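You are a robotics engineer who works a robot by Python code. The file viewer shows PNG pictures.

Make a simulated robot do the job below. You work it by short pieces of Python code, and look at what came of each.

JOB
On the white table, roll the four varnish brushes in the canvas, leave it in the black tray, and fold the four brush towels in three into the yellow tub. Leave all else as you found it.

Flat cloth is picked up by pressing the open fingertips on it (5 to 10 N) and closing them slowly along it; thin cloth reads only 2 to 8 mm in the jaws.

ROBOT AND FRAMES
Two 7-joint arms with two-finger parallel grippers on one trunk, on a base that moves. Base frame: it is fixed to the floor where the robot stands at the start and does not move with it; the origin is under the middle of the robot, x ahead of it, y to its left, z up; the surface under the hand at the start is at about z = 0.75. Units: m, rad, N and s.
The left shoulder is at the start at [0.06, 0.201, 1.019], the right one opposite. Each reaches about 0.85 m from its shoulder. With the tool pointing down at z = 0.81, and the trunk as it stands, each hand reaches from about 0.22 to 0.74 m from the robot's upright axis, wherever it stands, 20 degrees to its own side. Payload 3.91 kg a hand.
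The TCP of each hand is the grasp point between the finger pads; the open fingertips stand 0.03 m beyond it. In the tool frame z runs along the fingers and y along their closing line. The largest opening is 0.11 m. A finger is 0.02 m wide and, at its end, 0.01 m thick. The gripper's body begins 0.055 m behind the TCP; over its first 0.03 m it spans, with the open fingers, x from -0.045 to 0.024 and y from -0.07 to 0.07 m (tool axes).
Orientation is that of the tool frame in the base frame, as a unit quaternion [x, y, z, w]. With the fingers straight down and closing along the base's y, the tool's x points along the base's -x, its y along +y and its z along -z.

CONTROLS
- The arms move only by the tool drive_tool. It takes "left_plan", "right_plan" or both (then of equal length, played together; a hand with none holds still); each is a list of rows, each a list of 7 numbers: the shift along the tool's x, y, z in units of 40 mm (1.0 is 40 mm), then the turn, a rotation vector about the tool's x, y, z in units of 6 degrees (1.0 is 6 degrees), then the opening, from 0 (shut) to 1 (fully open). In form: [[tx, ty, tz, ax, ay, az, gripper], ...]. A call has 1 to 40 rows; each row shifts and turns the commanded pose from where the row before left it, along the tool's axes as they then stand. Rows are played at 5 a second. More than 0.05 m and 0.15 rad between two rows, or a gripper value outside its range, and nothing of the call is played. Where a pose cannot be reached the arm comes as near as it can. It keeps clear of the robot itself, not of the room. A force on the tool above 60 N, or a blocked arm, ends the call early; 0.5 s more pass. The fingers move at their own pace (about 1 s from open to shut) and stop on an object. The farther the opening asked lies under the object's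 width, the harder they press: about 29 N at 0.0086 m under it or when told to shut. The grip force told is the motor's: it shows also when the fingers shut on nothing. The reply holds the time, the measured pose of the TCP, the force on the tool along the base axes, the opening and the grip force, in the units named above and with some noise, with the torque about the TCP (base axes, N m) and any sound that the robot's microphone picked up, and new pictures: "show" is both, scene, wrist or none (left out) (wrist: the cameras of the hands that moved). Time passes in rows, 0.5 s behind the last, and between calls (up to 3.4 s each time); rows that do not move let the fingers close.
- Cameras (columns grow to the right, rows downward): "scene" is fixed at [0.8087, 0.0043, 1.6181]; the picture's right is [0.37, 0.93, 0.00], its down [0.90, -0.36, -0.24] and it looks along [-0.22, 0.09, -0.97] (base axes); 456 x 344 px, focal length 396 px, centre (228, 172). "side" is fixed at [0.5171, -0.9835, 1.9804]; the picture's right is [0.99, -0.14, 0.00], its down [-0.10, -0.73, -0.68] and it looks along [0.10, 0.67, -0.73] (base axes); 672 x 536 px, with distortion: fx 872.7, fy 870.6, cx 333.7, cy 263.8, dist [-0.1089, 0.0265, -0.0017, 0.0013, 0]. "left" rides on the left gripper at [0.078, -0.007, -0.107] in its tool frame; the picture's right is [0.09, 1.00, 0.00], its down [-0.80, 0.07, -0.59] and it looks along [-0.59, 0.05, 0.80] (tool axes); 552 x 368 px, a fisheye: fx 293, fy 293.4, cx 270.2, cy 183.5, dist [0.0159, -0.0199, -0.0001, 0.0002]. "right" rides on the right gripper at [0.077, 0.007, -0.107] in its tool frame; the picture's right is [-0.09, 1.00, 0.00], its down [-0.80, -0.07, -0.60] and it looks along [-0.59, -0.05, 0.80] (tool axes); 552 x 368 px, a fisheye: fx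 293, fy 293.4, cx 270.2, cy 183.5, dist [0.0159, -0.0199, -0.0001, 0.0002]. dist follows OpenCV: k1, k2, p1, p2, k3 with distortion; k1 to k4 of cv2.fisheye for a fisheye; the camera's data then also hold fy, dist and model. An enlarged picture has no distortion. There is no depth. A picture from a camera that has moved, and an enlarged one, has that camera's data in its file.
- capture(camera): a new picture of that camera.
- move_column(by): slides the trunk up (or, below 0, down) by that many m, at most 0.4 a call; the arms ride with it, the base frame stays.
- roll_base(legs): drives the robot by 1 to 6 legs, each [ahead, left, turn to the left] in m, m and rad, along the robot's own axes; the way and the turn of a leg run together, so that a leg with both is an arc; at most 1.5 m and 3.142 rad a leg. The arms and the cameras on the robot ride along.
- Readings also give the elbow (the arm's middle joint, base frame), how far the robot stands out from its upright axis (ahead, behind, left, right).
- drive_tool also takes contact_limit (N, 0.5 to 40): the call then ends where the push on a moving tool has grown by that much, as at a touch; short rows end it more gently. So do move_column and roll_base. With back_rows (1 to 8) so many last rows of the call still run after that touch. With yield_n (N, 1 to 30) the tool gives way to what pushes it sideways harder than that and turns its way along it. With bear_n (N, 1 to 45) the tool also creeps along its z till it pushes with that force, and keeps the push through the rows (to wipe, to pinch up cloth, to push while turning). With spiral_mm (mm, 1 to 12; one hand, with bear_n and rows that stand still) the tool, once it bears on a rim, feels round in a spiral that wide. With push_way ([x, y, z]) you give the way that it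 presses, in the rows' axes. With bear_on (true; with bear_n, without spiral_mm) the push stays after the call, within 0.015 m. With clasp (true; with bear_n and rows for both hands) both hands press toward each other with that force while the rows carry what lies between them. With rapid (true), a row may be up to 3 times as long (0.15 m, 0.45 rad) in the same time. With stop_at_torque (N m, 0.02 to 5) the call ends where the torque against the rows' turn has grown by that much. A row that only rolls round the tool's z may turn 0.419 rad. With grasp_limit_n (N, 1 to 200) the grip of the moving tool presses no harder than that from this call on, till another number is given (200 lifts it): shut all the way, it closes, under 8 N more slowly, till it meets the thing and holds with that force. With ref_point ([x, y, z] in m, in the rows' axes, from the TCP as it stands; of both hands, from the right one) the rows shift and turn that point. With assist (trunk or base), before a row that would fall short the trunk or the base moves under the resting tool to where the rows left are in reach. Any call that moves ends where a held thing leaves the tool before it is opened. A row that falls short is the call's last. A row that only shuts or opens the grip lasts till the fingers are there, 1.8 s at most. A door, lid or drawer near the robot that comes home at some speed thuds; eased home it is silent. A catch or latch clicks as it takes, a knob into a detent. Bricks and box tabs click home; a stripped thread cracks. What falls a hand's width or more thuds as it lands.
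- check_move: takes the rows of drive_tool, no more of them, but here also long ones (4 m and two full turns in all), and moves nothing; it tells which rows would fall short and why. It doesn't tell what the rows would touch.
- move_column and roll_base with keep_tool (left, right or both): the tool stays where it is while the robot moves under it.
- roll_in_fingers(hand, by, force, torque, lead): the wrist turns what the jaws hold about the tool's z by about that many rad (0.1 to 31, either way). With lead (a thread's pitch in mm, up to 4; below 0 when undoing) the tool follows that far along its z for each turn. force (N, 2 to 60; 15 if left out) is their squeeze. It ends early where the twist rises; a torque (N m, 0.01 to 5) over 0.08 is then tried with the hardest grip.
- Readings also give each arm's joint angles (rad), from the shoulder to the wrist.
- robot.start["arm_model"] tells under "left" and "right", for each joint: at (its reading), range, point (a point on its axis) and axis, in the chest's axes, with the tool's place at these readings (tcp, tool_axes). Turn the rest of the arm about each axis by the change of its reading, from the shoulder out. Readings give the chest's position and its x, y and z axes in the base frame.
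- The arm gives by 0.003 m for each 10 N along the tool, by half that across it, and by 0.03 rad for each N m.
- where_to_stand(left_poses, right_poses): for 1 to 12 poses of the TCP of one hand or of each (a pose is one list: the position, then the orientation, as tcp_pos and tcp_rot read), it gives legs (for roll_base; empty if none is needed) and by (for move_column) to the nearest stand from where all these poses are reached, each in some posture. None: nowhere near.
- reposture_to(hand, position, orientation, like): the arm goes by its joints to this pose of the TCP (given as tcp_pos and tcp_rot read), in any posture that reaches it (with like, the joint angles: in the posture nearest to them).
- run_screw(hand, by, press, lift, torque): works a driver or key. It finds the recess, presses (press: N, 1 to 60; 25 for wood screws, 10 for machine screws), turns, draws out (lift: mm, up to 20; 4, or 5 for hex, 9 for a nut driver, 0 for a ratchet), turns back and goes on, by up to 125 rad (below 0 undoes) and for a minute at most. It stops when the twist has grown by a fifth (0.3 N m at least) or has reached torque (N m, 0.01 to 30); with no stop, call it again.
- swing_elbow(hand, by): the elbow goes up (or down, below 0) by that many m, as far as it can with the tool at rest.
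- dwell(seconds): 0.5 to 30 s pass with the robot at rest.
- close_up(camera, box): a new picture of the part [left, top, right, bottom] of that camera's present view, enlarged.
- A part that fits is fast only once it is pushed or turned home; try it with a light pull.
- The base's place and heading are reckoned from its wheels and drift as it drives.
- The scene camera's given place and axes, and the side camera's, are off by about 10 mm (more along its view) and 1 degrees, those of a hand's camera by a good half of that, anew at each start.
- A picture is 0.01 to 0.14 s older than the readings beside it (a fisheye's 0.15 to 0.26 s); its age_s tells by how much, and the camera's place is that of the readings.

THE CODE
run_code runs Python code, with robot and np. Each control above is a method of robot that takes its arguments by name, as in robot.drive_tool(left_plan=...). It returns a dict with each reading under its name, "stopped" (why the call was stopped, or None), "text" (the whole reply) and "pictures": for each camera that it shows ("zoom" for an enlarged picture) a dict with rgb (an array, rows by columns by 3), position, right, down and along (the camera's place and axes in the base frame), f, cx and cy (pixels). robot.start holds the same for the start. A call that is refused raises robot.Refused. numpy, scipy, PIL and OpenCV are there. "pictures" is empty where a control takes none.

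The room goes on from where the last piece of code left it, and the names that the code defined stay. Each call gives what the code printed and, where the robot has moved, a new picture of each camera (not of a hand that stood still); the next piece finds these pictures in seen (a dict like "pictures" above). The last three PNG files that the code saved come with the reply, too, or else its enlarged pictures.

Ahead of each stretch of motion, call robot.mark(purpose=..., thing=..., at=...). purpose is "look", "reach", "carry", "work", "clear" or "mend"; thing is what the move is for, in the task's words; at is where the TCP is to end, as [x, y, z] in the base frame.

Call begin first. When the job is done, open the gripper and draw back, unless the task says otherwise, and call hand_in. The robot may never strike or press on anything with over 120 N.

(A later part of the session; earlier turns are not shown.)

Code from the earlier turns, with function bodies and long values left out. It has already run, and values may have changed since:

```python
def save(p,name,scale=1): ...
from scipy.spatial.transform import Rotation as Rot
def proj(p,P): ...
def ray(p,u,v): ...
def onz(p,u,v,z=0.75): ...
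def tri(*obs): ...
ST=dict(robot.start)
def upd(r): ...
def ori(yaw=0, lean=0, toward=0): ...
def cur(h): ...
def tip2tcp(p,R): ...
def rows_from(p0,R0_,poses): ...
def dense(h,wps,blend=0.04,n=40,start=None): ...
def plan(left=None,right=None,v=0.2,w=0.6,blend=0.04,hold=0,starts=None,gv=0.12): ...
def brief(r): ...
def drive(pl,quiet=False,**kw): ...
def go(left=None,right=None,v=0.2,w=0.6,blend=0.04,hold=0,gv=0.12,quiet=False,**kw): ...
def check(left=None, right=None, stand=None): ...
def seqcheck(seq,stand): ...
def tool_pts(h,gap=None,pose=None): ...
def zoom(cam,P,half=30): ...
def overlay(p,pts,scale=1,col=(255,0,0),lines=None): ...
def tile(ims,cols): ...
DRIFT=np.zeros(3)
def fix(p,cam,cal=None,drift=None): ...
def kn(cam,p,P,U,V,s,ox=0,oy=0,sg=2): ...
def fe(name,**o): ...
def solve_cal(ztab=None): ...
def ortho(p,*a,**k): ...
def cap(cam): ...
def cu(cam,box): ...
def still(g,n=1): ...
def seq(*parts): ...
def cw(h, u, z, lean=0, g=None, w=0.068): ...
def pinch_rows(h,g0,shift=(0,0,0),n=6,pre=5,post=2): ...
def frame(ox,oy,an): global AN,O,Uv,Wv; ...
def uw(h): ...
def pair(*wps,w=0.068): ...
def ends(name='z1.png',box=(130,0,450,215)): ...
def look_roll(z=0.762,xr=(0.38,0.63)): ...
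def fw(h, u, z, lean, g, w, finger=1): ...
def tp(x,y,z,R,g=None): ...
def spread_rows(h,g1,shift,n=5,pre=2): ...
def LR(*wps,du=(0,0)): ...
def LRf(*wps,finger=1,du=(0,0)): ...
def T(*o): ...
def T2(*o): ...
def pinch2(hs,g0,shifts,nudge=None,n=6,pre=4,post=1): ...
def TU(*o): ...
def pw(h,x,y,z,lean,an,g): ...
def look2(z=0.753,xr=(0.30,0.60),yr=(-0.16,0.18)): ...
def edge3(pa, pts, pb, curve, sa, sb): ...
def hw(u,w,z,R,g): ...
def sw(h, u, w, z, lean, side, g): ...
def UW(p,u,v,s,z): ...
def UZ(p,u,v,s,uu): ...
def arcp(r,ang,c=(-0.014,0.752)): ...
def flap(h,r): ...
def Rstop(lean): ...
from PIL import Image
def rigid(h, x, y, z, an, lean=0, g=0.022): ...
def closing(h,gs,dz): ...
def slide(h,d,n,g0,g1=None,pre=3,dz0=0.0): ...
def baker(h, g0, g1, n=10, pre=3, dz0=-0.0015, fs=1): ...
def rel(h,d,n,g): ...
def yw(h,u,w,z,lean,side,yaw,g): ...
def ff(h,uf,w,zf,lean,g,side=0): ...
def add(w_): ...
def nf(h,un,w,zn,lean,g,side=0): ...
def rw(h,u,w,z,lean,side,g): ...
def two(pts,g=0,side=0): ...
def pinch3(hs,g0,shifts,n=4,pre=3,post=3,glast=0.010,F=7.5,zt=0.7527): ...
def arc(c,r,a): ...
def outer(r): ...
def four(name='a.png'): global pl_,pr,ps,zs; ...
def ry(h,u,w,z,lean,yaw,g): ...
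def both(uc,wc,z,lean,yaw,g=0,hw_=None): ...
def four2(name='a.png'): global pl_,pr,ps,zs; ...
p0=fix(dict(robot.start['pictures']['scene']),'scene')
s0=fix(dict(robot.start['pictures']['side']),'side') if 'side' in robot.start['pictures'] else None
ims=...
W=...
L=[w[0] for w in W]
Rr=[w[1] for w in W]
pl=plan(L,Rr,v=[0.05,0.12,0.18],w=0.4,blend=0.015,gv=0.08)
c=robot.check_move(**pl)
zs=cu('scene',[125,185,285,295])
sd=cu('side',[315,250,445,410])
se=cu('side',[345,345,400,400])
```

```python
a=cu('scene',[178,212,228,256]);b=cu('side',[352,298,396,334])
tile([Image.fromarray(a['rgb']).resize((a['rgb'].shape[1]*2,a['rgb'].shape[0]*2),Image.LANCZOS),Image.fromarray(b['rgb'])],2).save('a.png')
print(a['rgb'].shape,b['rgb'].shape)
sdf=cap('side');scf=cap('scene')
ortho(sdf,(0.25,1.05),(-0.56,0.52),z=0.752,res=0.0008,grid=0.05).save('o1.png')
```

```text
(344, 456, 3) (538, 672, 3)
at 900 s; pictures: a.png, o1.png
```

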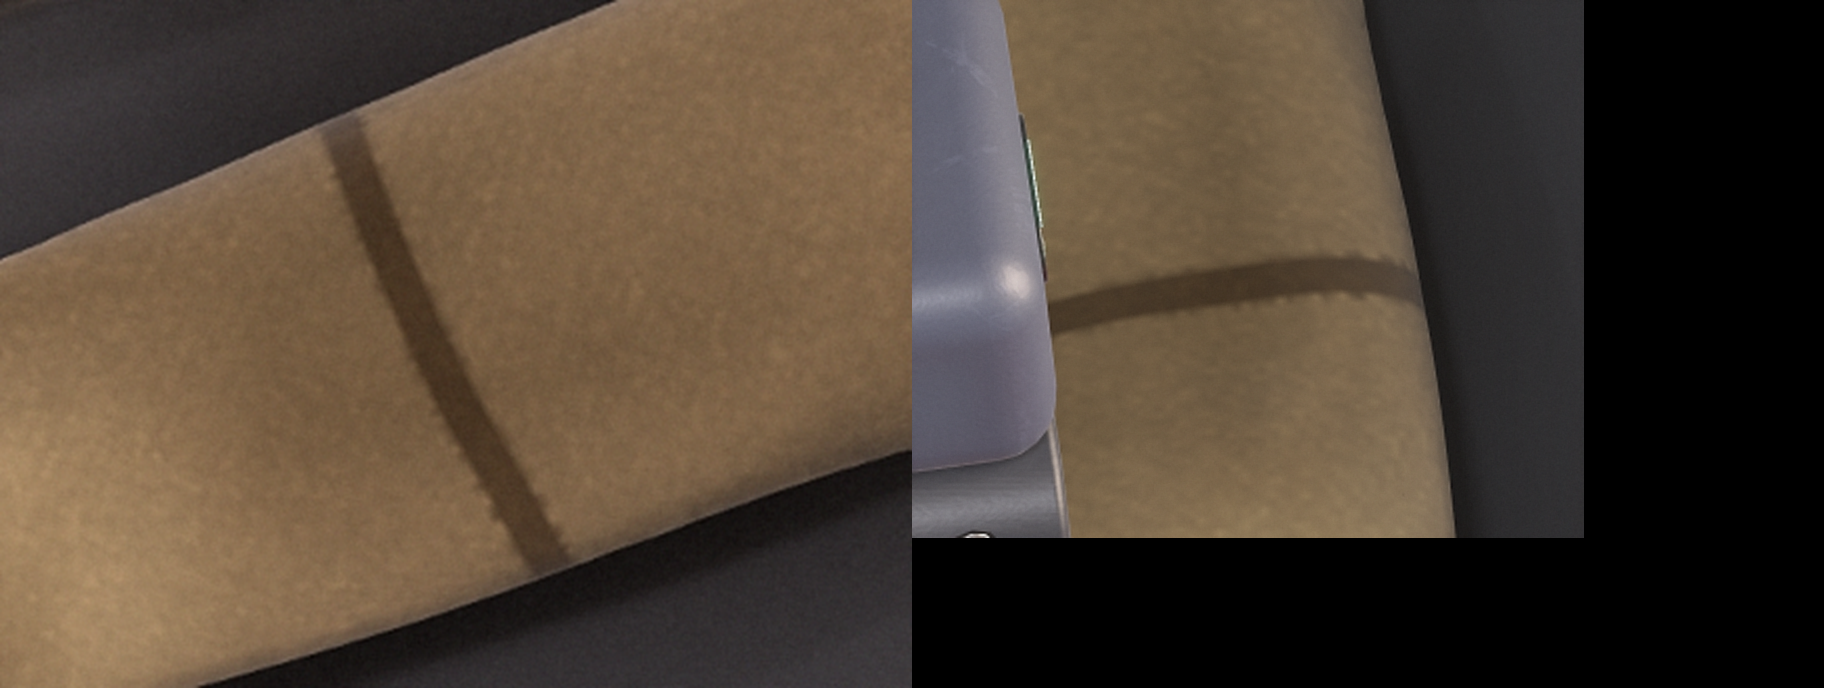

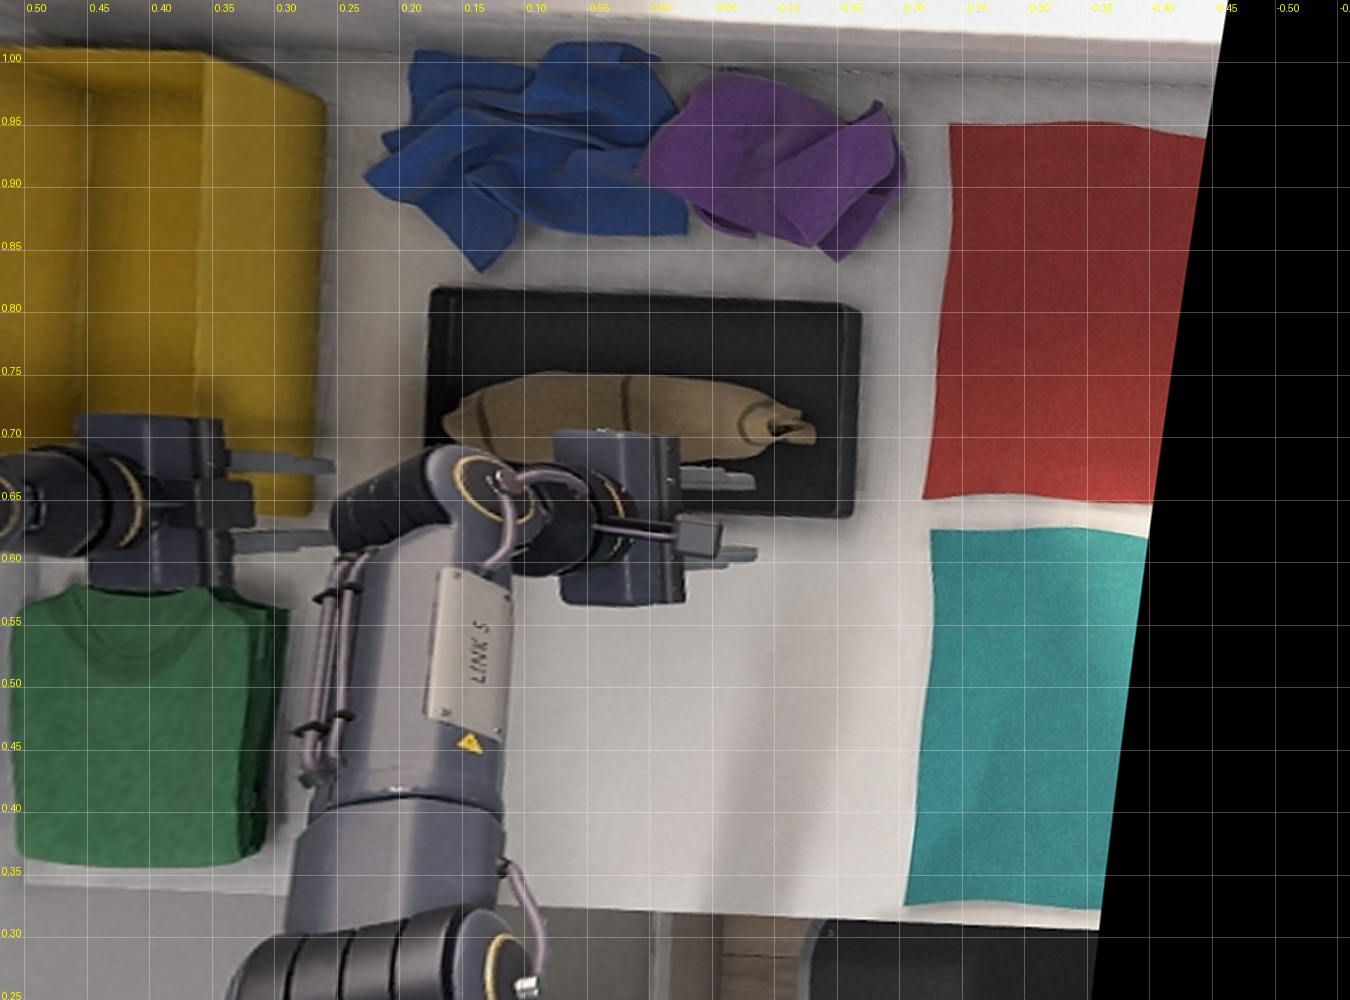

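```python
edge3(b,[(1060-912,315),(1150-912,297),(1250-912,283),(1340-912,273),(1410-912,287)],a,[(342,125),(380,230),(430,340),(490,460),(550,565)],1,2)
r_=cap('right');save(r_,'b.png',2)
ortho(r_,(0.25,1.05),(-0.62,-0.10),z=0.752,res=0.0008,grid=0.05).save('o1.png')
print(DRIFT)
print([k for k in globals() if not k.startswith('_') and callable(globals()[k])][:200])
```

```text
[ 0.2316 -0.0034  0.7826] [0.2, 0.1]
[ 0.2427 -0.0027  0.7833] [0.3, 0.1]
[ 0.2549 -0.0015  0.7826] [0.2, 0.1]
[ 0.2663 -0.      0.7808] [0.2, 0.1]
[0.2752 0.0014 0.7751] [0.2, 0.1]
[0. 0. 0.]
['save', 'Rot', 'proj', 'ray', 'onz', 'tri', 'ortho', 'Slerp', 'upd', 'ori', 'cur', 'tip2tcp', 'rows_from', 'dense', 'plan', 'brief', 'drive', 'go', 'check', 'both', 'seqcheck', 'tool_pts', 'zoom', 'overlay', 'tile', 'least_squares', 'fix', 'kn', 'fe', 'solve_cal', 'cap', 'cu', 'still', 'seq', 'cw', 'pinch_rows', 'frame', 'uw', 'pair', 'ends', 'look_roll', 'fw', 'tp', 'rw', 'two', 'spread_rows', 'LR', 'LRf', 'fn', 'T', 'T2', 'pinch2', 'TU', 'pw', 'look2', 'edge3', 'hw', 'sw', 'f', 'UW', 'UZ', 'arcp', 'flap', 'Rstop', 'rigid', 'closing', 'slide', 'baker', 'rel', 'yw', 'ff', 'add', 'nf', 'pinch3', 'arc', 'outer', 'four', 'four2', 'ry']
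at 900 s; pictures: b.png, o1.png
```

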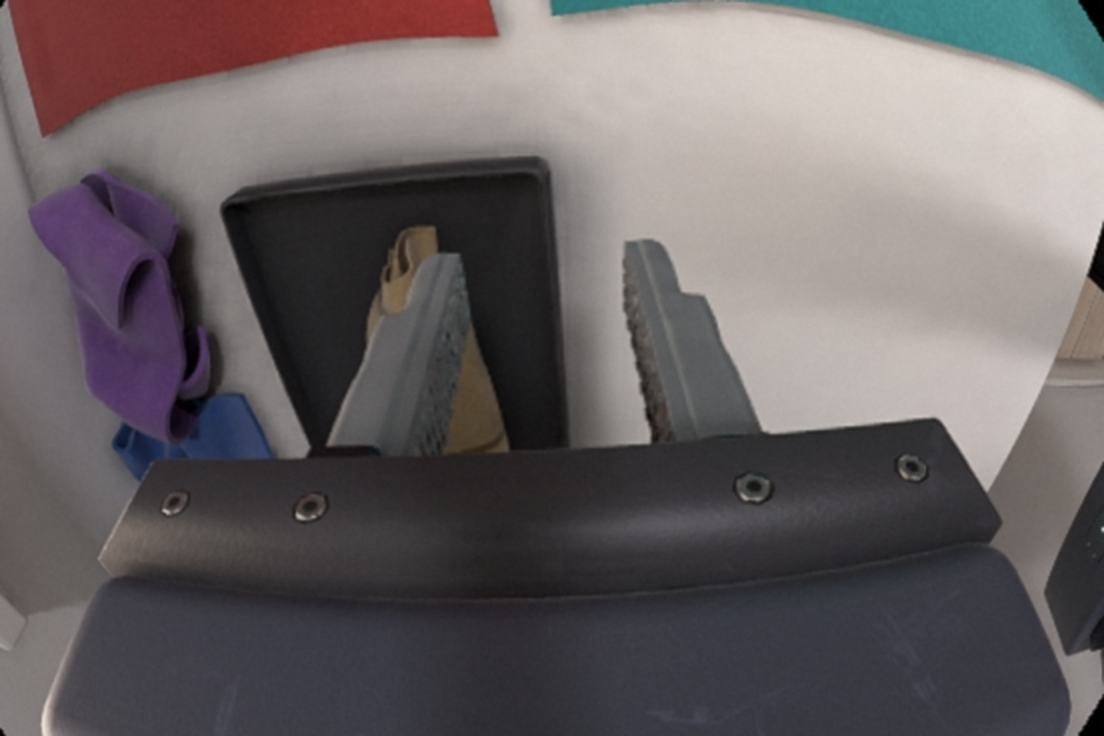

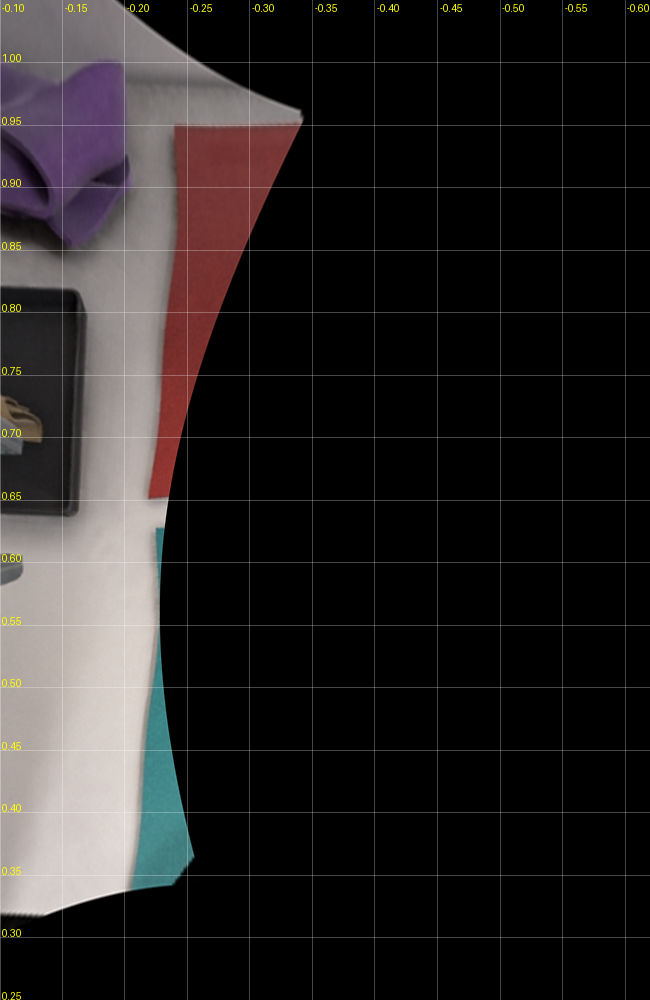

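```python
t1=cu('side',[280,80,540,260]);t2=cu('scene',[290,100,456,320]);t3=cu('side',[0,200,260,536]);t4=cu('scene',[0,0,300,130])
save(t1,'a.png',1.8);save(t2,'b.png',2.4);tile([Image.fromarray(t3['rgb']),Image.fromarray(t4['rgb']).resize((912,688))],2).save('c.png')
```

```text
at 900 s; pictures: a.png, b.png, c.png
```

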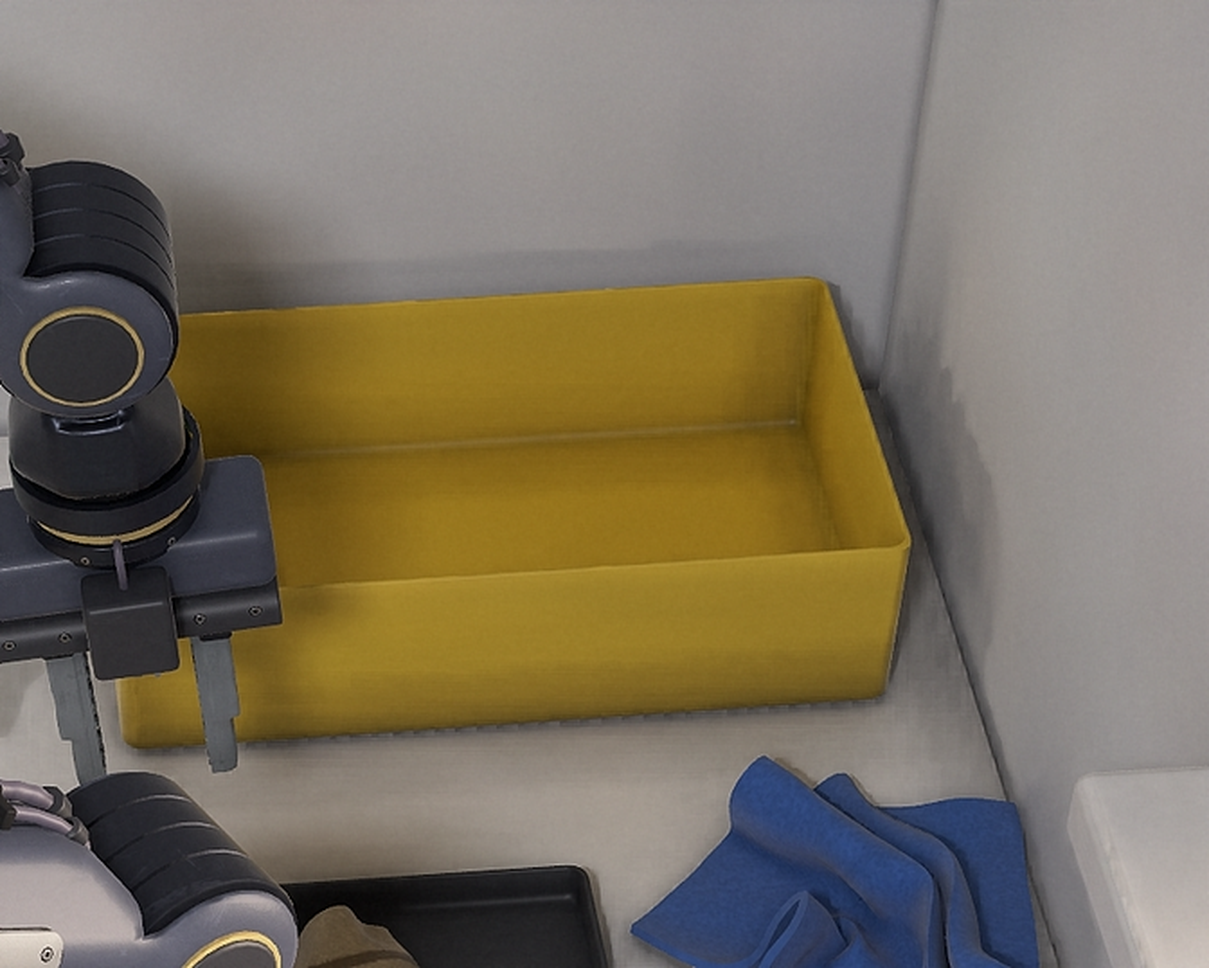

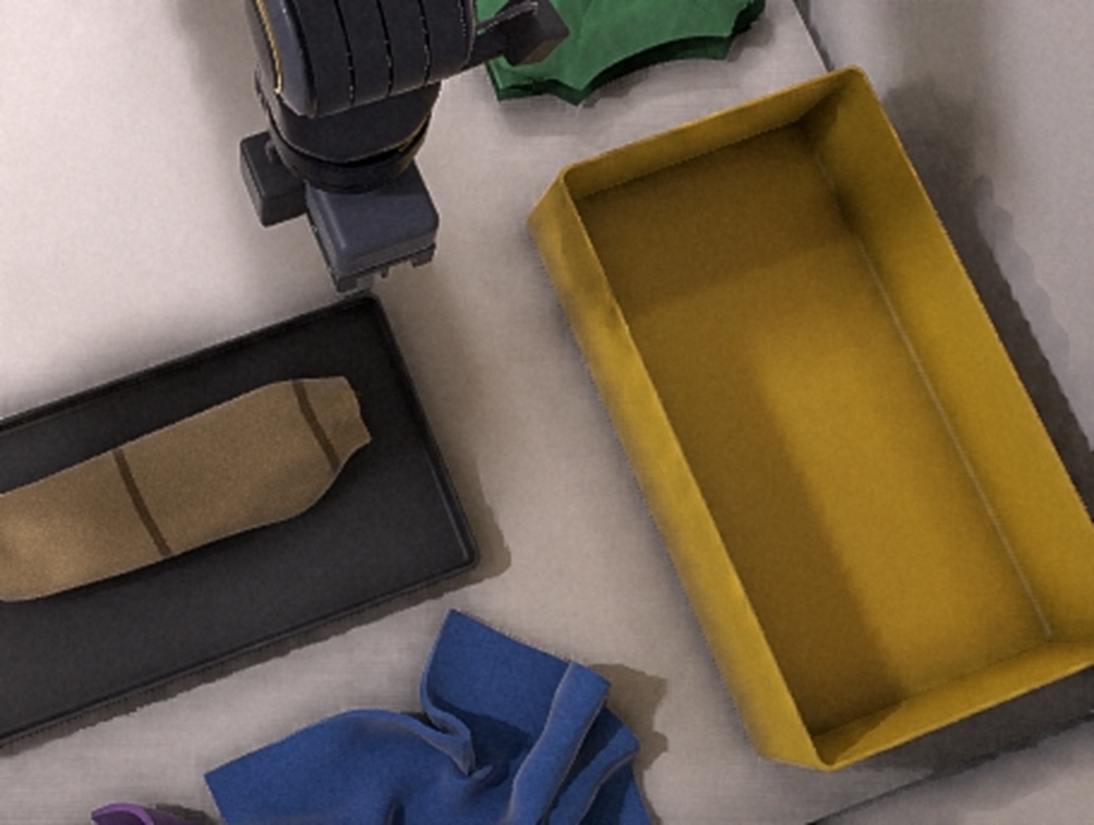

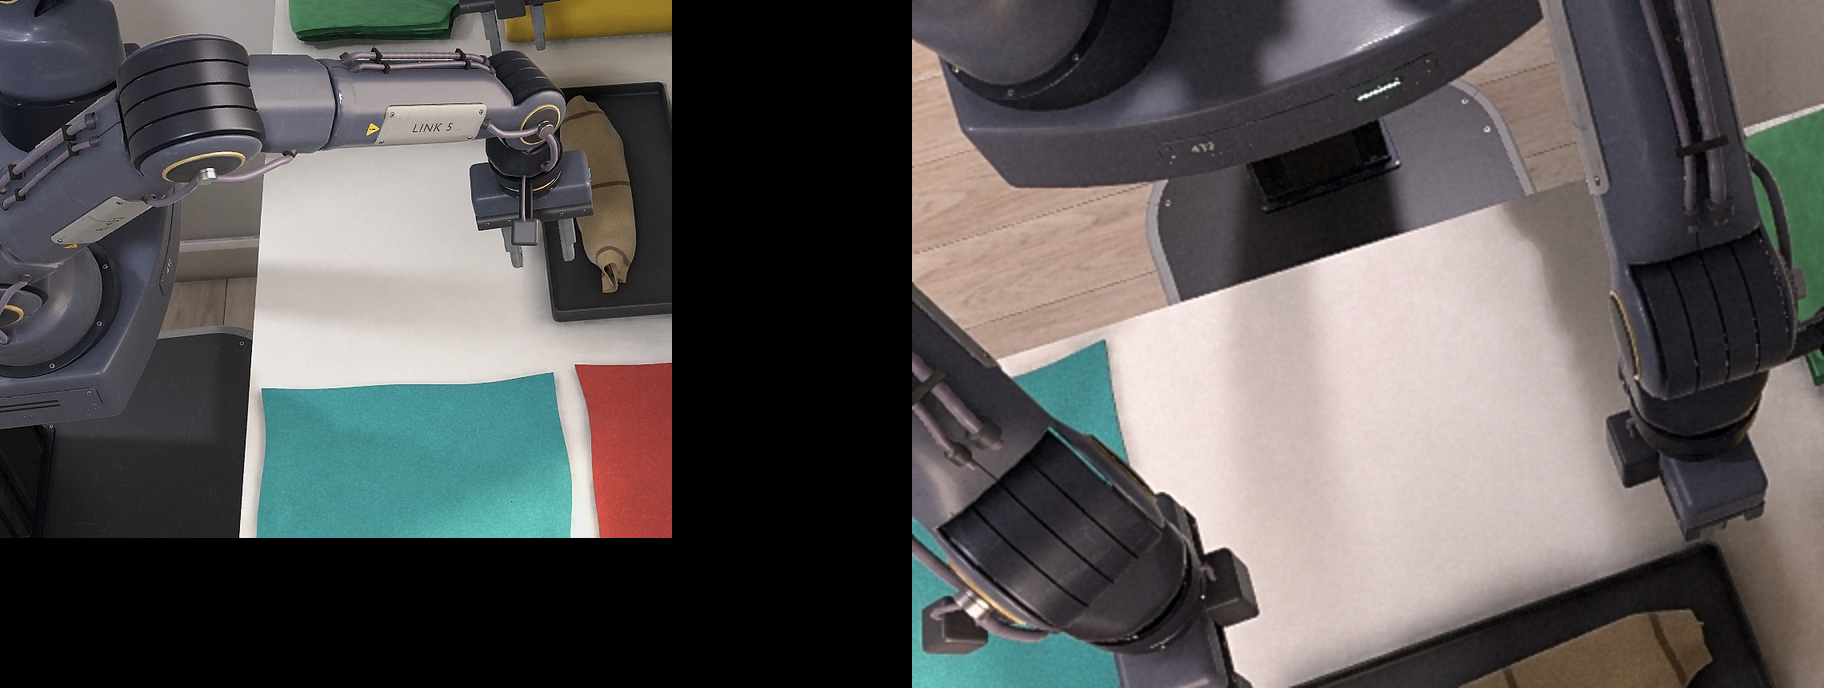

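```python
def T3(*o):
    X,e=tri(*[(p,u/s,v/s) for p,u,v,s in o]);return np.round(X,4),e
def Z3(p,u,v,s,z): return np.round(onz(p,u/s,v/s,z),4)
print('far-right rim',T3((t2,828,768,2.4),(t1,909,545,1.8)))
print('far-right foot',T3((t2,762,757,2.4),(t1,885,695,1.8)))
print('near-right foot',T3((t2,528,222,2.4),(t1,125,745,1.8)))
print('far-left floor',T3((t2,1050,640,2.4),(t1,800,422,1.8)))
for n,a in dict(nr=(t2,563,172,2.4),nl=(t2,857,67,2.4),fr=(t2,828,768,2.4),fl=(t1,825,280,1.8),fr2=(t1,909,545,1.8)).items(): print(n,Z3(*a,0.833))
print('floor nl',Z3(t2,805,122,2.4,0.754))
print('wall foot',[Z3(t1,u,v,1.8,0.75).tolist() for u,v in[(878,388),(935,565),(1000,780),(0,437)]],[Z3(t2,u,v,2.4,0.75).tolist() for u,v in[(798,0),(828,62),(810,823),(1090,715)]])
# base plate
for z in(0.2,0.25,0.3): print(z,[Z3(t4,u-912,v,2,z)[:2].tolist() for u,v in[(1147,225),(1160,185),(1170,302),(1535,192),(1480,85)]],[Z3(t3,u,v,1,z)[:2].tolist() for u,v in[(172,328),(240,327),(253,336)]])
```

```text
far-right rim (array([0.9727, 0.2695, 0.8322]), [1.7, 2.5])
far-right foot (array([0.9716, 0.2665, 0.7469]), [1.5, 2.4])
near-right foot (array([0.6372, 0.274 , 0.7512]), [1.1, 2.0])
far-left floor (array([0.9736, 0.4432, 0.7575]), [1.2, 1.8])
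nr [0.6353 0.2782 0.833 ]
nl [0.6399 0.4601 0.833 ]
fr [0.9706 0.2696 0.833 ]
fl [0.9812 0.4524 0.833 ]
fr2 [0.9743 0.2684 0.833 ]
floor nl [0.6437 0.4588 0.754 ]
wall foot [[1.0206, 0.4714, 0.75], [1.0158, 0.3441, 0.75], [1.0088, 0.2043, 0.75], [0.6012, 0.4911, 0.75]] [[0.568, 0.4945, 0.75], [0.6127, 0.4927, 0.75], [1.0101, 0.2749, 0.75], [1.0179, 0.448, 0.75]]
0.2 [[-0.1143, -0.2451], [-0.1636, -0.2131], [0.0001, -0.2486], [0.0241, 0.238], [-0.1514, 0.2264]] [[0.0995, 0.2751], [0.2042, 0.2628], [0.2244, 0.2434]]
0.25 [[-0.0818, -0.2362], [-0.1293, -0.2054], [0.0286, -0.2395], [0.0517, 0.2298], [-0.1176, 0.2186]] [[0.1113, 0.2398], [0.213, 0.2279], [0.2327, 0.209]]
0.3 [[-0.0494, -0.2273], [-0.0951, -0.1976], [0.057, -0.2305], [0.0793, 0.2216], [-0.0838, 0.2109]] [[0.1231, 0.2044], [0.2219, 0.1929], [0.241, 0.1745]]
at 900 s; pictures: none, as the robot has not moved
```

```python
import time
from PIL import ImageDraw
def rodsim(path,Lg=0.015,Ltot=0.30,N=22,mu=0.6,th=0.003,v=0.08,hem=1,snap=None,release=True):
    # path: list of (y,z,lean_deg) of the fingertip; node N is the held edge (hem segments inside the jaws)
    l=Ltot/N;g=9.81;kb=g*Lg**3/l**2;ks=3e5;dt=6e-4;kc=1e5
    P=np.array(path,float);seg=np.linalg.norm(np.diff(P[:,:2],axis=0),axis=1);T=np.r_[0,np.cumsum(np.maximum(seg/v,0.05))]
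    X=np.stack([np.full(N+1,P[0,0]),P[0,1]+(np.arange(N+1)-(N-hem))*l],1);V=np.zeros_like(X)
    I,J=np.meshgrid(np.arange(N+1),np.arange(N),indexing='ij');ok=(I<J-1)|(I>J+2)
    out=[];nxt=1;t=0;Tend=T[-1]+(0.9 if release else 0.1)
    while t<Tend:
        D=np.diff(X,axis=0);Ln=np.hypot(D[:,0],D[:,1]);E=D/Ln[:,None];F=np.zeros_like(X);F[:,1]-=g
        f=(ks*(Ln-l)+60*np.sum(np.diff(V,axis=0)*E,1))[:,None]*E;F[:-1]+=f;F[1:]-=f
        Nn=np.stack([-E[:,1],E[:,0]],1)/Ln[:,None]
        a=np.arctan2(E[:-1,0]*E[1:,1]-E[:-1,1]*E[1:,0],np.sum(E[:-1]*E[1:],1));M=kb*a
        tq=np.zeros(N);tq[1:]-=M;tq[:-1]+=M;f=tq[:,None]*Nn;F[1:]+=f;F[:-1]-=f
        pen=np.maximum(0,th/2-X[:,1]);fn=np.maximum(0,kc*pen-100*V[:,1]*(pen>0));F[:,1]+=fn;F[:,0]-=np.clip(V[:,0]*900,-mu*fn,mu*fn)
        Rr=X[:,None]-X[None,:-1];s=np.clip(np.sum(Rr*E[None],2)/Ln,0,1);dv=Rr-s[...,None]*D[None];d=np.hypot(dv[...,0],dv[...,1])
        for i,j in zip(*np.nonzero(ok&(d<th))):
            n=dv[i,j]/max(d[i,j],1e-6);ss=s[i,j];vr=V[i]-(1-ss)*V[j]-ss*V[j+1];fn_=max(0,0.3*kc*(th-d[i,j])-30*vr@n);tt=np.array([-n[1],n[0]])
            ff_=fn_*n-tt*np.clip(250*vr@tt,-mu*fn_,mu*fn_);F[i]+=ff_;F[j]-=(1-ss)*ff_;F[j+1]-=ss*ff_
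        V+=dt*(F-8*V);X+=dt*V;t+=dt
        if t<T[-1]+0.2:
            y,z,ln=[np.interp(t,T,P[:,k]) for k in range(3)]
            for k in range(hem+1):
                q=np.array([y+k*l*np.sin(np.radians(ln)),z+k*l*np.cos(np.radians(ln))]);X[N-hem+k]=q;V[N-hem+k]=0
        if nxt<len(T) and t>=T[nxt]: out.append(X.copy());nxt+=1
    out.append(X.copy());return out
def drawsim(runs,name='sim.png',S=1500):
    W=int(0.24*S);Hh=int(0.33*S);im=Image.new('RGB',(W*len(runs),Hh),'white');d=ImageDraw.Draw(im)
    for k,run in enumerate(runs):
        f=lambda p:(k*W+(p[0]+0.12)*S,Hh-10-p[1]*S)
        for y in(-0.088,-0.05,0,0.05,0.088): d.line([f((y,0)),f((y,0.08 if abs(y)>0.06 else 0.01))],fill='orange')
        for i,X in enumerate(run): d.line([f(p) for p in X],fill='red' if i==len(run)-1 else (150,150,220),width=2 if i==len(run)-1 else 1)
    im.save(name)
def summ(X):
    y=X[:,0];dy=np.sign(np.diff(y));ix=[i+1 for i in range(len(dy)-1) if dy[i]*dy[i+1]<0]
    return 'start %.3f '%y[0]+' '.join('turn(%d) %.3f'%(i,y[i]) for i in ix)+' end %.3f'%y[-1]+' height %.3f'%X[:,1].max()
# y>0 = left (wall side)
path=[(0.058,0.292,0),(0.052,0.283,0),(0.02,0.265,0),(-0.062,0.180,0),(-0.045,0.168,0),(0.055,0.088,0),(0.042,0.078,0),(-0.034,0.012,-8)]
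t0=time.time();runs=[rodsim(path,Lg) for Lg in(0.010,0.015,0.020)];print(time.time()-t0)
for r in runs: print(summ(r[-1]))
drawsim(runs)
```

```text
5.907478332519531
start 0.060 turn(9) -0.063 turn(16) 0.033 end -0.049 height 0.008
start 0.080 turn(9) -0.043 turn(16) 0.041 end -0.039 height 0.016
start 0.071 turn(9) -0.052 turn(16) 0.035 end -0.042 height 0.021
at 900 s; pictures: sim.png
```

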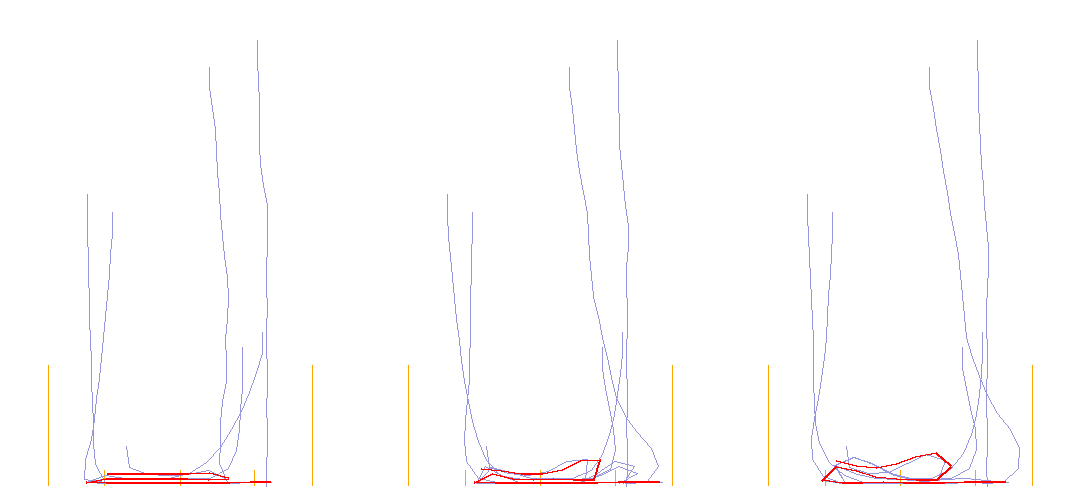

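```python
def zpath(y0=0.055,ya=-0.045,za=0.205,yb=0.055,zb=0.105,ye=-0.036):
    return [(y0+0.01,0.292,0),(y0,0.286,0),(y0-0.03,0.275,0),(y0-0.06,0.25,0),(ya,za,0),(ya+0.012,za-0.016,0),(ya+0.04,za-0.035,0),(yb,zb,0),(yb-0.012,zb-0.016,0),(yb-0.04,zb-0.04,0),(ye,0.014,-8)]
for kw in [dict(),dict(ya=-0.05,za=0.2,zb=0.10),dict(ya=-0.04,za=0.2,yb=0.06,zb=0.10)]:
    runs=[rodsim(zpath(**kw),Lg) for Lg in(0.010,0.015,0.020,0.025)];print(kw)
    for r in runs: print('  ',summ(r[-1]))
drawsim(runs)
```

```text
{}
   start 0.063 turn(8) -0.046 turn(15) 0.049 end -0.046 height 0.007
   start 0.065 turn(8) -0.045 turn(15) 0.050 end -0.043 height 0.012
   start 0.065 turn(8) -0.044 turn(15) 0.042 end -0.038 height 0.020
   start 0.092 turn(15) -0.107 end -0.020 height 0.022
{'ya': -0.05, 'za': 0.2, 'zb': 0.1}
   start 0.066 turn(9) -0.058 turn(16) 0.037 end -0.044 height 0.008
   start 0.065 turn(8) -0.045 turn(15) 0.048 end -0.043 height 0.013
   start 0.066 turn(9) -0.049 turn(16) 0.035 end -0.044 height 0.021
   start 0.081 turn(11) -0.061 end 0.083 height 0.022
{'ya': -0.04, 'za': 0.2, 'yb': 0.06, 'zb': 0.1}
   start 0.063 turn(8) -0.046 turn(15) 0.049 end -0.046 height 0.007
   start 0.065 turn(8) -0.044 turn(15) 0.050 end -0.043 height 0.012
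   start 0.066 turn(8) -0.044 turn(15) 0.042 end -0.038 height 0.020
   start 0.052 turn(2) 0.077 turn(16) -0.096 end -0.025 height 0.023
at 900 s; pictures: sim.png
```

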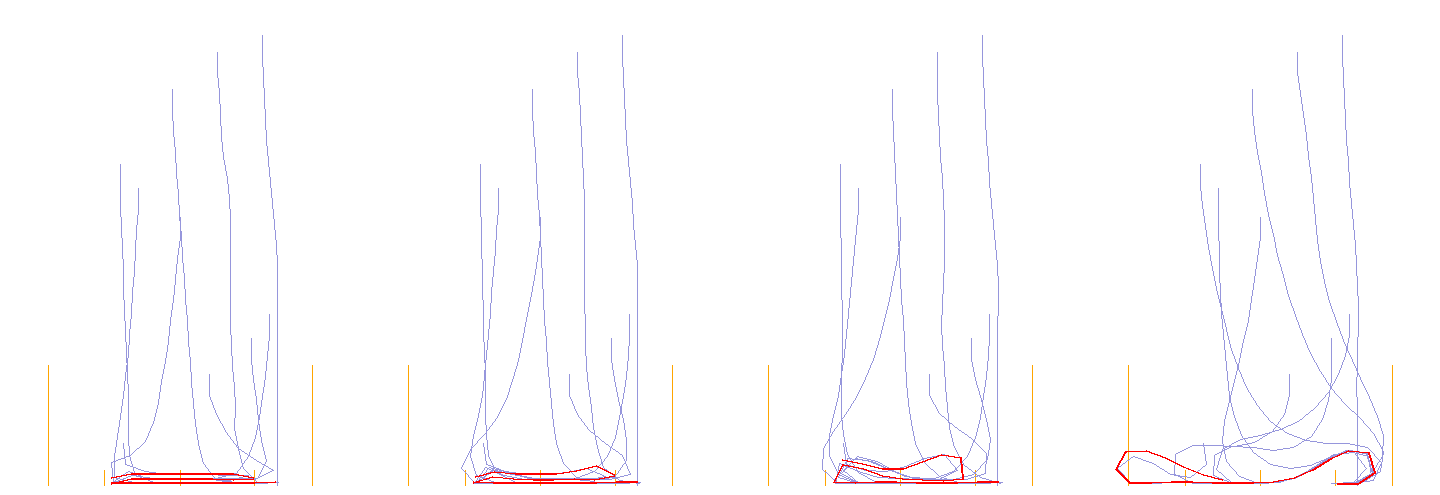

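```python
TC=np.array([0.8075,0.364,0]);TA=-1.5
def tubpose(h,a,b,z,g=0,lean=0,side=0,flip=False):
    # a: along the tub from its middle (+ = far), b: across (+ = wall side); lean>0: body toward -y (away from the wall); side>0: body toward the robot
    Zt=Rot.from_euler('z',TA,degrees=True)
    yaw=(0 if h=='left' else 180)+(180 if flip else 0)
    R=Zt*Rot.from_rotvec([np.radians(lean),0,0])*Rot.from_rotvec([0,-np.radians(side),0])*ori(yaw)
    return (tip2tcp(TC+Zt.apply([a,b,0])+[0,0,z],R),R,g)
def P7(w): return [float(x) for x in (*w[0],*w[1].as_quat())]
keys=[(0.0,1.15,0),(0.05,1.05,12),(-0.05,0.96,0),(0.05,0.86,12),(-0.045,0.768,5)]
for sd,fl in[(12,False),(0,True)]:
    Lp=[tubpose('left',-0.132,b,z,0,l) for b,z,l in keys];Rp=[tubpose('right',0.098,b,z,0,l,sd,fl) for b,z,l in keys]
    print(Lp[0][1].apply([1,0,0]).round(2),Rp[0][1].apply([1,0,0]).round(2))
    r=robot.where_to_stand(left_poses=[P7(w) for w in Lp],right_poses=[P7(w) for w in Rp]);print(r['text'][:500])
```

```text
[-1.    0.03  0.  ] [ 0.98 -0.03  0.21]
legs: None
by: None
[-1.    0.03  0.  ] [-1.    0.03  0.  ]
legs: None
by: None
at 900 s; pictures: scene, side
```

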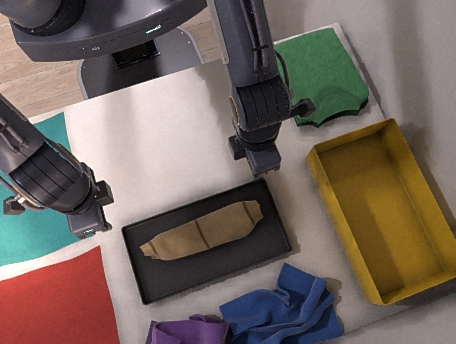

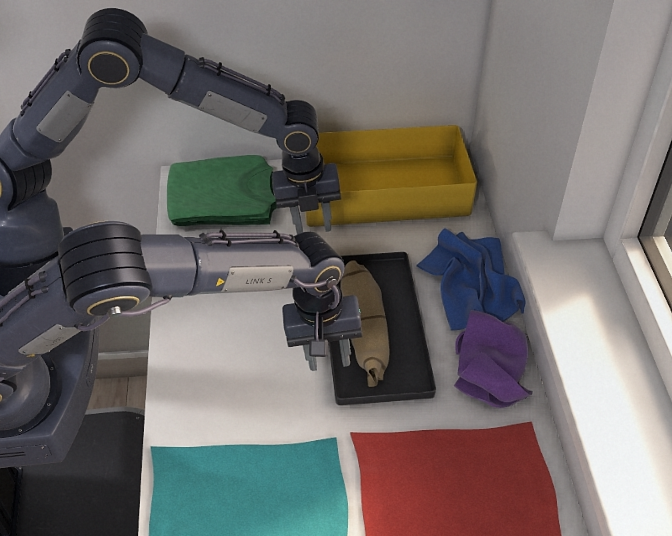

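```python
for stand in [(0.22,0.10,38,1.12),(0.22,0.10,30,1.12),(0.18,0.10,35,1.12),(0.22,0.10,38,1.03)]:
  for sd,fl in[(12,False),(22,False)]:
    Lp=[tubpose('left',-0.132,b,z,0,l) for b,z,l in keys];Rp=[tubpose('right',0.098,b,z,0,l,sd,fl) for b,z,l in keys]
    print(stand,sd,fl,check(Lp,Rp,stand)[:700].replace('\n',' | '));print()
```

```text
(0.22, 0.1, 38, 1.12) 12 False right hand would fall short: row 1 (row 1: joint 4 at its end (1 is at the shoulder); short by 0.005 m and 0.017 rad; another posture of the arm reaches the last pose; with assist the robot looks for a place from which the rows are in reach)

(0.22, 0.1, 38, 1.12) 22 False every row is in reach

(0.22, 0.1, 30, 1.12) 12 False right hand would fall short: row 1, 2 (row 1: joint 4 at its end (1 is at the shoulder); short by 0.037 m and 0.175 rad; another posture of the arm reaches the last pose; with assist the robot looks for a place from which the rows are in reach)

(0.22, 0.1, 30, 1.12) 22 False every row is in reach

(0.18, 0.1, 35, 1.12) 12 False right hand would fall short: row 1, 2 (row 1: joint 4 at its end (1 is at the shoulder); short by 0.052 m and 0.192 rad; another posture of the arm reaches the last pose; with assist the robot looks for a place from which the rows are in reach)

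(0.18, 0.1, 35, 1.12) 22 False right hand would fall short: row 1 (row 1: joint 4 at its end (1 is at the shoulder); short by 0.014 m and 0.052 rad; another posture of the arm reaches the last pose; with assist the robot looks for a place from which the rows are in reach)

(0.22, 0.1, 38, 1.03) 12 False right hand would fall short: row 1, 2 (row 1: joint 4 at its end (1 is at the shoulder); short by 0.06 m and 0.192 rad; another posture of the arm reaches the last pose; with assist the robot looks for a place from which the rows are in reach)

(0.22, 0.1, 38, 1.03) 22 False right hand would fall short: row 1 (row 1: joint 4 at its end (1 is at the shoulder); short by 0.021 m and 0.07 rad; another posture of the arm reaches the last pose; with assist the robot looks for a place from which the rows are in reach)
at 900 s; pictures: scene, side
```

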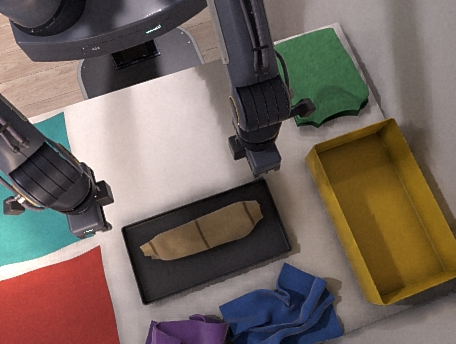

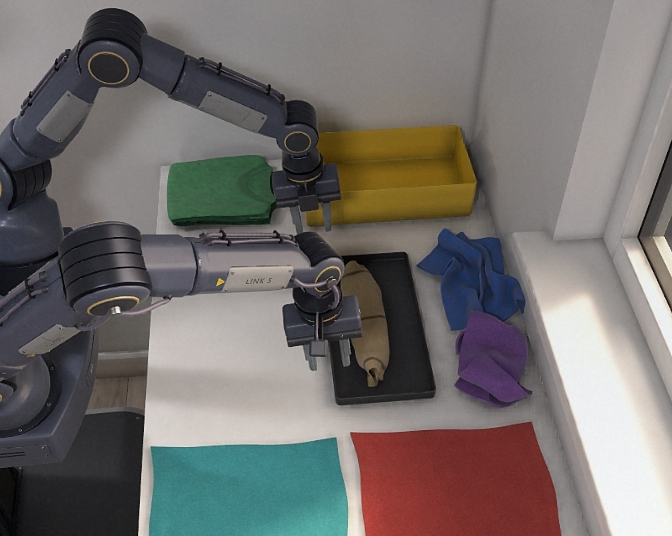

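```python
def wts(Lp,Rp):
    kw={}
    if Lp: kw['left_poses']=[P7(w) for w in Lp]
    if Rp: kw['right_poses']=[P7(w) for w in Rp]
    r=robot.where_to_stand(**kw)
    if r.get('legs') is None: return None
    x,y,h=ST['robot x, y, heading']
    for a,l,t in r['legs']:
        if abs(t)<1e-6: dx,dy=a,l
        else: dx,dy=(a*np.sin(t)-l*(1-np.cos(t)))/t,(a*(1-np.cos(t))+l*np.sin(t))/t
        x+=dx*np.cos(h)-dy*np.sin(h);y+=dx*np.sin(h)+dy*np.cos(h);h+=t
    return round(x,3),round(y,3),round(np.degrees(h),1),r['by'],r['legs']
for ks,sd in [(keys[2:],22),(keys[1:],22),(keys,30),(keys,22),(keys[2:],12),(keys[4:],0),(keys[4:],12),(keys[:1],25)]:
    Lp=[tubpose('left',-0.132,b,z,0,l) for b,z,l in ks];Rp=[tubpose('right',0.098,b,z,0,l,sd) for b,z,l in ks]
    print(len(ks),sd,wts(Lp,Rp),'| right only',wts(None,Rp))
for p in [(0.95,0.1),(0.97,-0.1),(0.97,0.3),(1.0,0.2)]:
    print(p,wts([tp(p[0],p[1]+0.1,0.76,ori(-90))],[tp(p[0],p[1]-0.1,0.76,ori(90))]))
```

```text
3 22 (np.float64(0.209), np.float64(0.15), np.float64(29.9), 0.1, [[0.15, 0.15, 0.0], [0.0, 0.0, 0.524]]) | right only (np.float64(0.209), np.float64(0.15), np.float64(59.9), 0.0, [[0.15, 0.15, 0.0], [0.0, 0.0, 1.047]])
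4 22 (np.float64(0.209), np.float64(0.15), np.float64(29.9), 0.1, [[0.15, 0.15, 0.0], [0.0, 0.0, 0.524]]) | right only (np.float64(0.209), np.float64(0.15), np.float64(59.9), 0.1, [[0.15, 0.15, 0.0], [0.0, 0.0, 1.047]])
5 30 (np.float64(0.209), np.float64(0.15), np.float64(29.9), 0.1, [[0.15, 0.15, 0.0], [0.0, 0.0, 0.524]]) | right only (np.float64(0.209), np.float64(0.15), np.float64(59.9), 0.1, [[0.15, 0.15, 0.0], [0.0, 0.0, 1.047]])
5 22 None | right only (np.float64(0.209), np.float64(0.15), np.float64(59.9), 0.1, [[0.15, 0.15, 0.0], [0.0, 0.0, 1.047]])
3 12 (np.float64(0.209), np.float64(0.15), np.float64(29.9), 0.1, [[0.15, 0.15, 0.0], [0.0, 0.0, 0.524]]) | right only (np.float64(0.209), np.float64(0.15), np.float64(59.9), 0.0, [[0.15, 0.15, 0.0], [0.0, 0.0, 1.047]])
1 0 (np.float64(0.209), np.float64(0.15), np.float64(59.9), 0.0, [[0.15, 0.15, 0.0], [0.0, 0.0, 1.047]]) | right only (np.float64(0.209), np.float64(0.15), np.float64(59.9), 0.0, [[0.15, 0.15, 0.0], [0.0, 0.0, 1.047]])
1 12 (np.float64(0.209), np.float64(0.15), np.float64(29.9), 0.1, [[0.15, 0.15, 0.0], [0.0, 0.0, 0.524]]) | right only (np.float64(0.208), np.float64(0.075), np.float64(59.9), 0.0, [[0.15, 0.075, 0.0], [0.0, 0.0, 1.047]])
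1 25 None | right only (np.float64(0.209), np.float64(0.15), np.float64(59.9), 0.1, [[0.15, 0.15, 0.0], [0.0, 0.0, 1.047]])
(0.95, 0.1) None
(0.97, -0.1) None
(0.97, 0.3) None
(1.0, 0.2) None
at 900 s; pictures: scene, side
```

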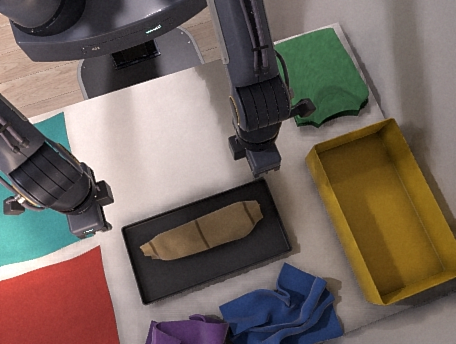

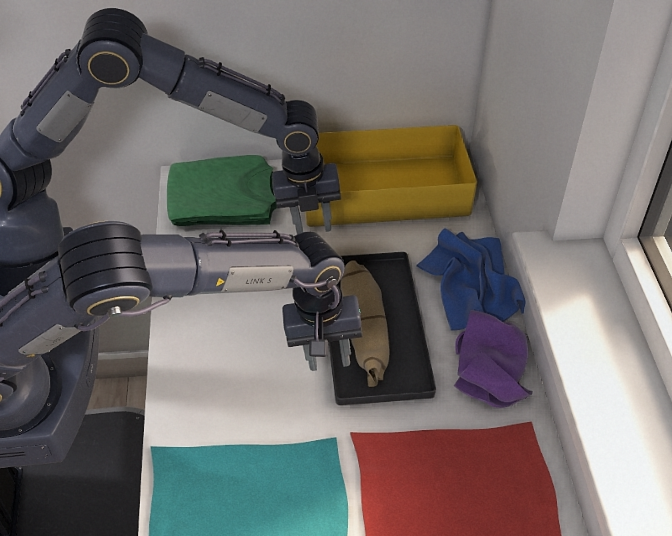

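```python
def leg_to(x,y,hd):
    bx,by,h=ST['robot x, y, heading'];t=np.radians(hd)-h
    d=Rot.from_euler('z',-h).apply([x-bx,y-by,0])[:2]
    M=np.eye(2) if abs(t)<1e-6 else np.array([[np.sin(t),-(1-np.cos(t))],[1-np.cos(t),np.sin(t)]])/t
    a,l=np.linalg.solve(M,d);return [float(a),float(l),float(t)]
for stand in [(0.19,-0.05,-22,1.14),(0.19,0.0,-25,1.14),(0.215,0.125,-25,1.14)]:
    Lp=[tp(0.612,-0.236,z,ori(-90),0.03) for z in(0.80,0.752)]+[tp(0.55,-0.2,1.15,ori(-90),0)]
    Rp=[tp(0.607,-0.475,z,ori(90),0.03) for z in(0.80,0.752)]+[tp(0.50,-0.43,1.15,ori(90),0)]
    print(stand,check(Lp,Rp,stand)[:300])
for stand in [(0.215,0.125,37,1.14),(0.215,0.13,42,1.14)]:
  for sd in(10,15):
    keys=[(-0.03,1.14,10),(0.0,1.14,12),(0.05,1.05,12),(-0.05,0.96,0),(0.05,0.86,12),(-0.045,0.768,5)]
    Lp=[tubpose('left',-0.138,b,z,0,l) for b,z,l in keys];Rp=[tubpose('right',0.104,b,z,0,l,sd) for b,z,l in keys]
    print(stand,sd,check(Lp,Rp,stand)[:200].replace('\n',' | '))
```

```text
(0.19, -0.05, -22, 1.14) every row is in reach
(0.19, 0.0, -25, 1.14) every row is in reach
(0.215, 0.125, -25, 1.14) every row is in reach
(0.215, 0.125, 37, 1.14) 10 every row is in reach
(0.215, 0.125, 37, 1.14) 15 every row is in reach
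(0.215, 0.13, 42, 1.14) 10 every row is in reach
(0.215, 0.13, 42, 1.14) 15 every row is in reach
at 900 s; pictures: scene, side
```

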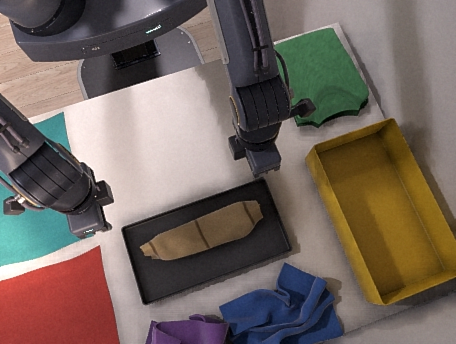

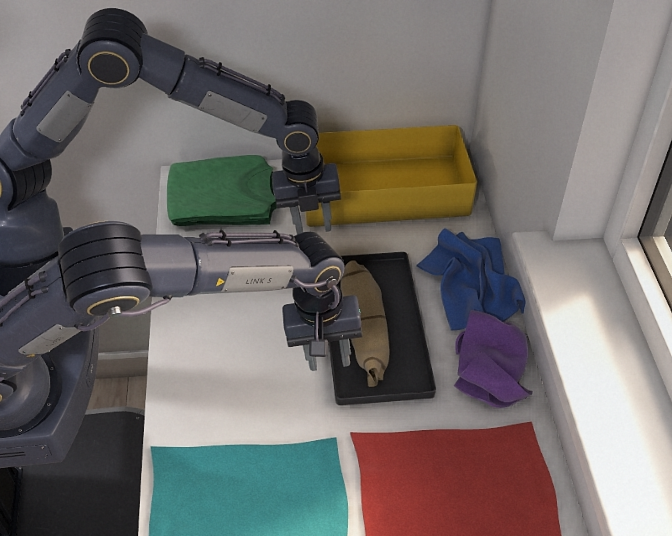

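```python
robot.mark(purpose='reach',thing='teal brush towel',at=[0.612,-0.236,0.83])
r=upd(robot.move_column(by=0.118));brief(r)
lg=leg_to(0.21,0.115,-25);print(lg)
r=upd(robot.roll_base(legs=[lg]));brief(r);print(ST['stands out'],ST['trunk travel left (down, up)'])
```

```text
t=902.4 stopped=None
 left p=[0.6329, 0.1362, 1.0221] F=[0.5, 0.2, 0.1] gap=0.0398 gf=0.0 j=[-0.54, 0.87, -0.6, 1.39, 0.11, 0.92, -1.56]
 right p=[0.6211, -0.1636, 1.0213] F=[-0.1, -0.4, 0.0] gap=0.0402 gf=0.0 j=[-0.04, 0.74, 0.16, 1.45, -0.57, 0.98, -1.07]
 base [0.0583, 0.0003, -0.002] chest z 1.137
[0.12410680928577383, 0.1460837892395348, -0.4343323129985824]
t=904.4 stopped=None
 left p=[0.7888, -0.0109, 1.0225] F=[0.0, 0.1, 0.3] gap=0.0398 gf=0.1 j=[-0.54, 0.87, -0.6, 1.39, 0.11, 0.92, -1.56]
 right p=[0.65, -0.2769, 1.0219] F=[0.0, -0.1, 0.0] gap=0.0402 gf=0.0 j=[-0.04, 0.74, 0.16, 1.45, -0.57, 0.98, -1.07]
 base [0.2117, 0.1124, -0.44] chest z 1.137
[0.62, 0.29, 0.3, 0.35] [-0.581, 0.009]
at 904 s; pictures: scene, right, left, side
```

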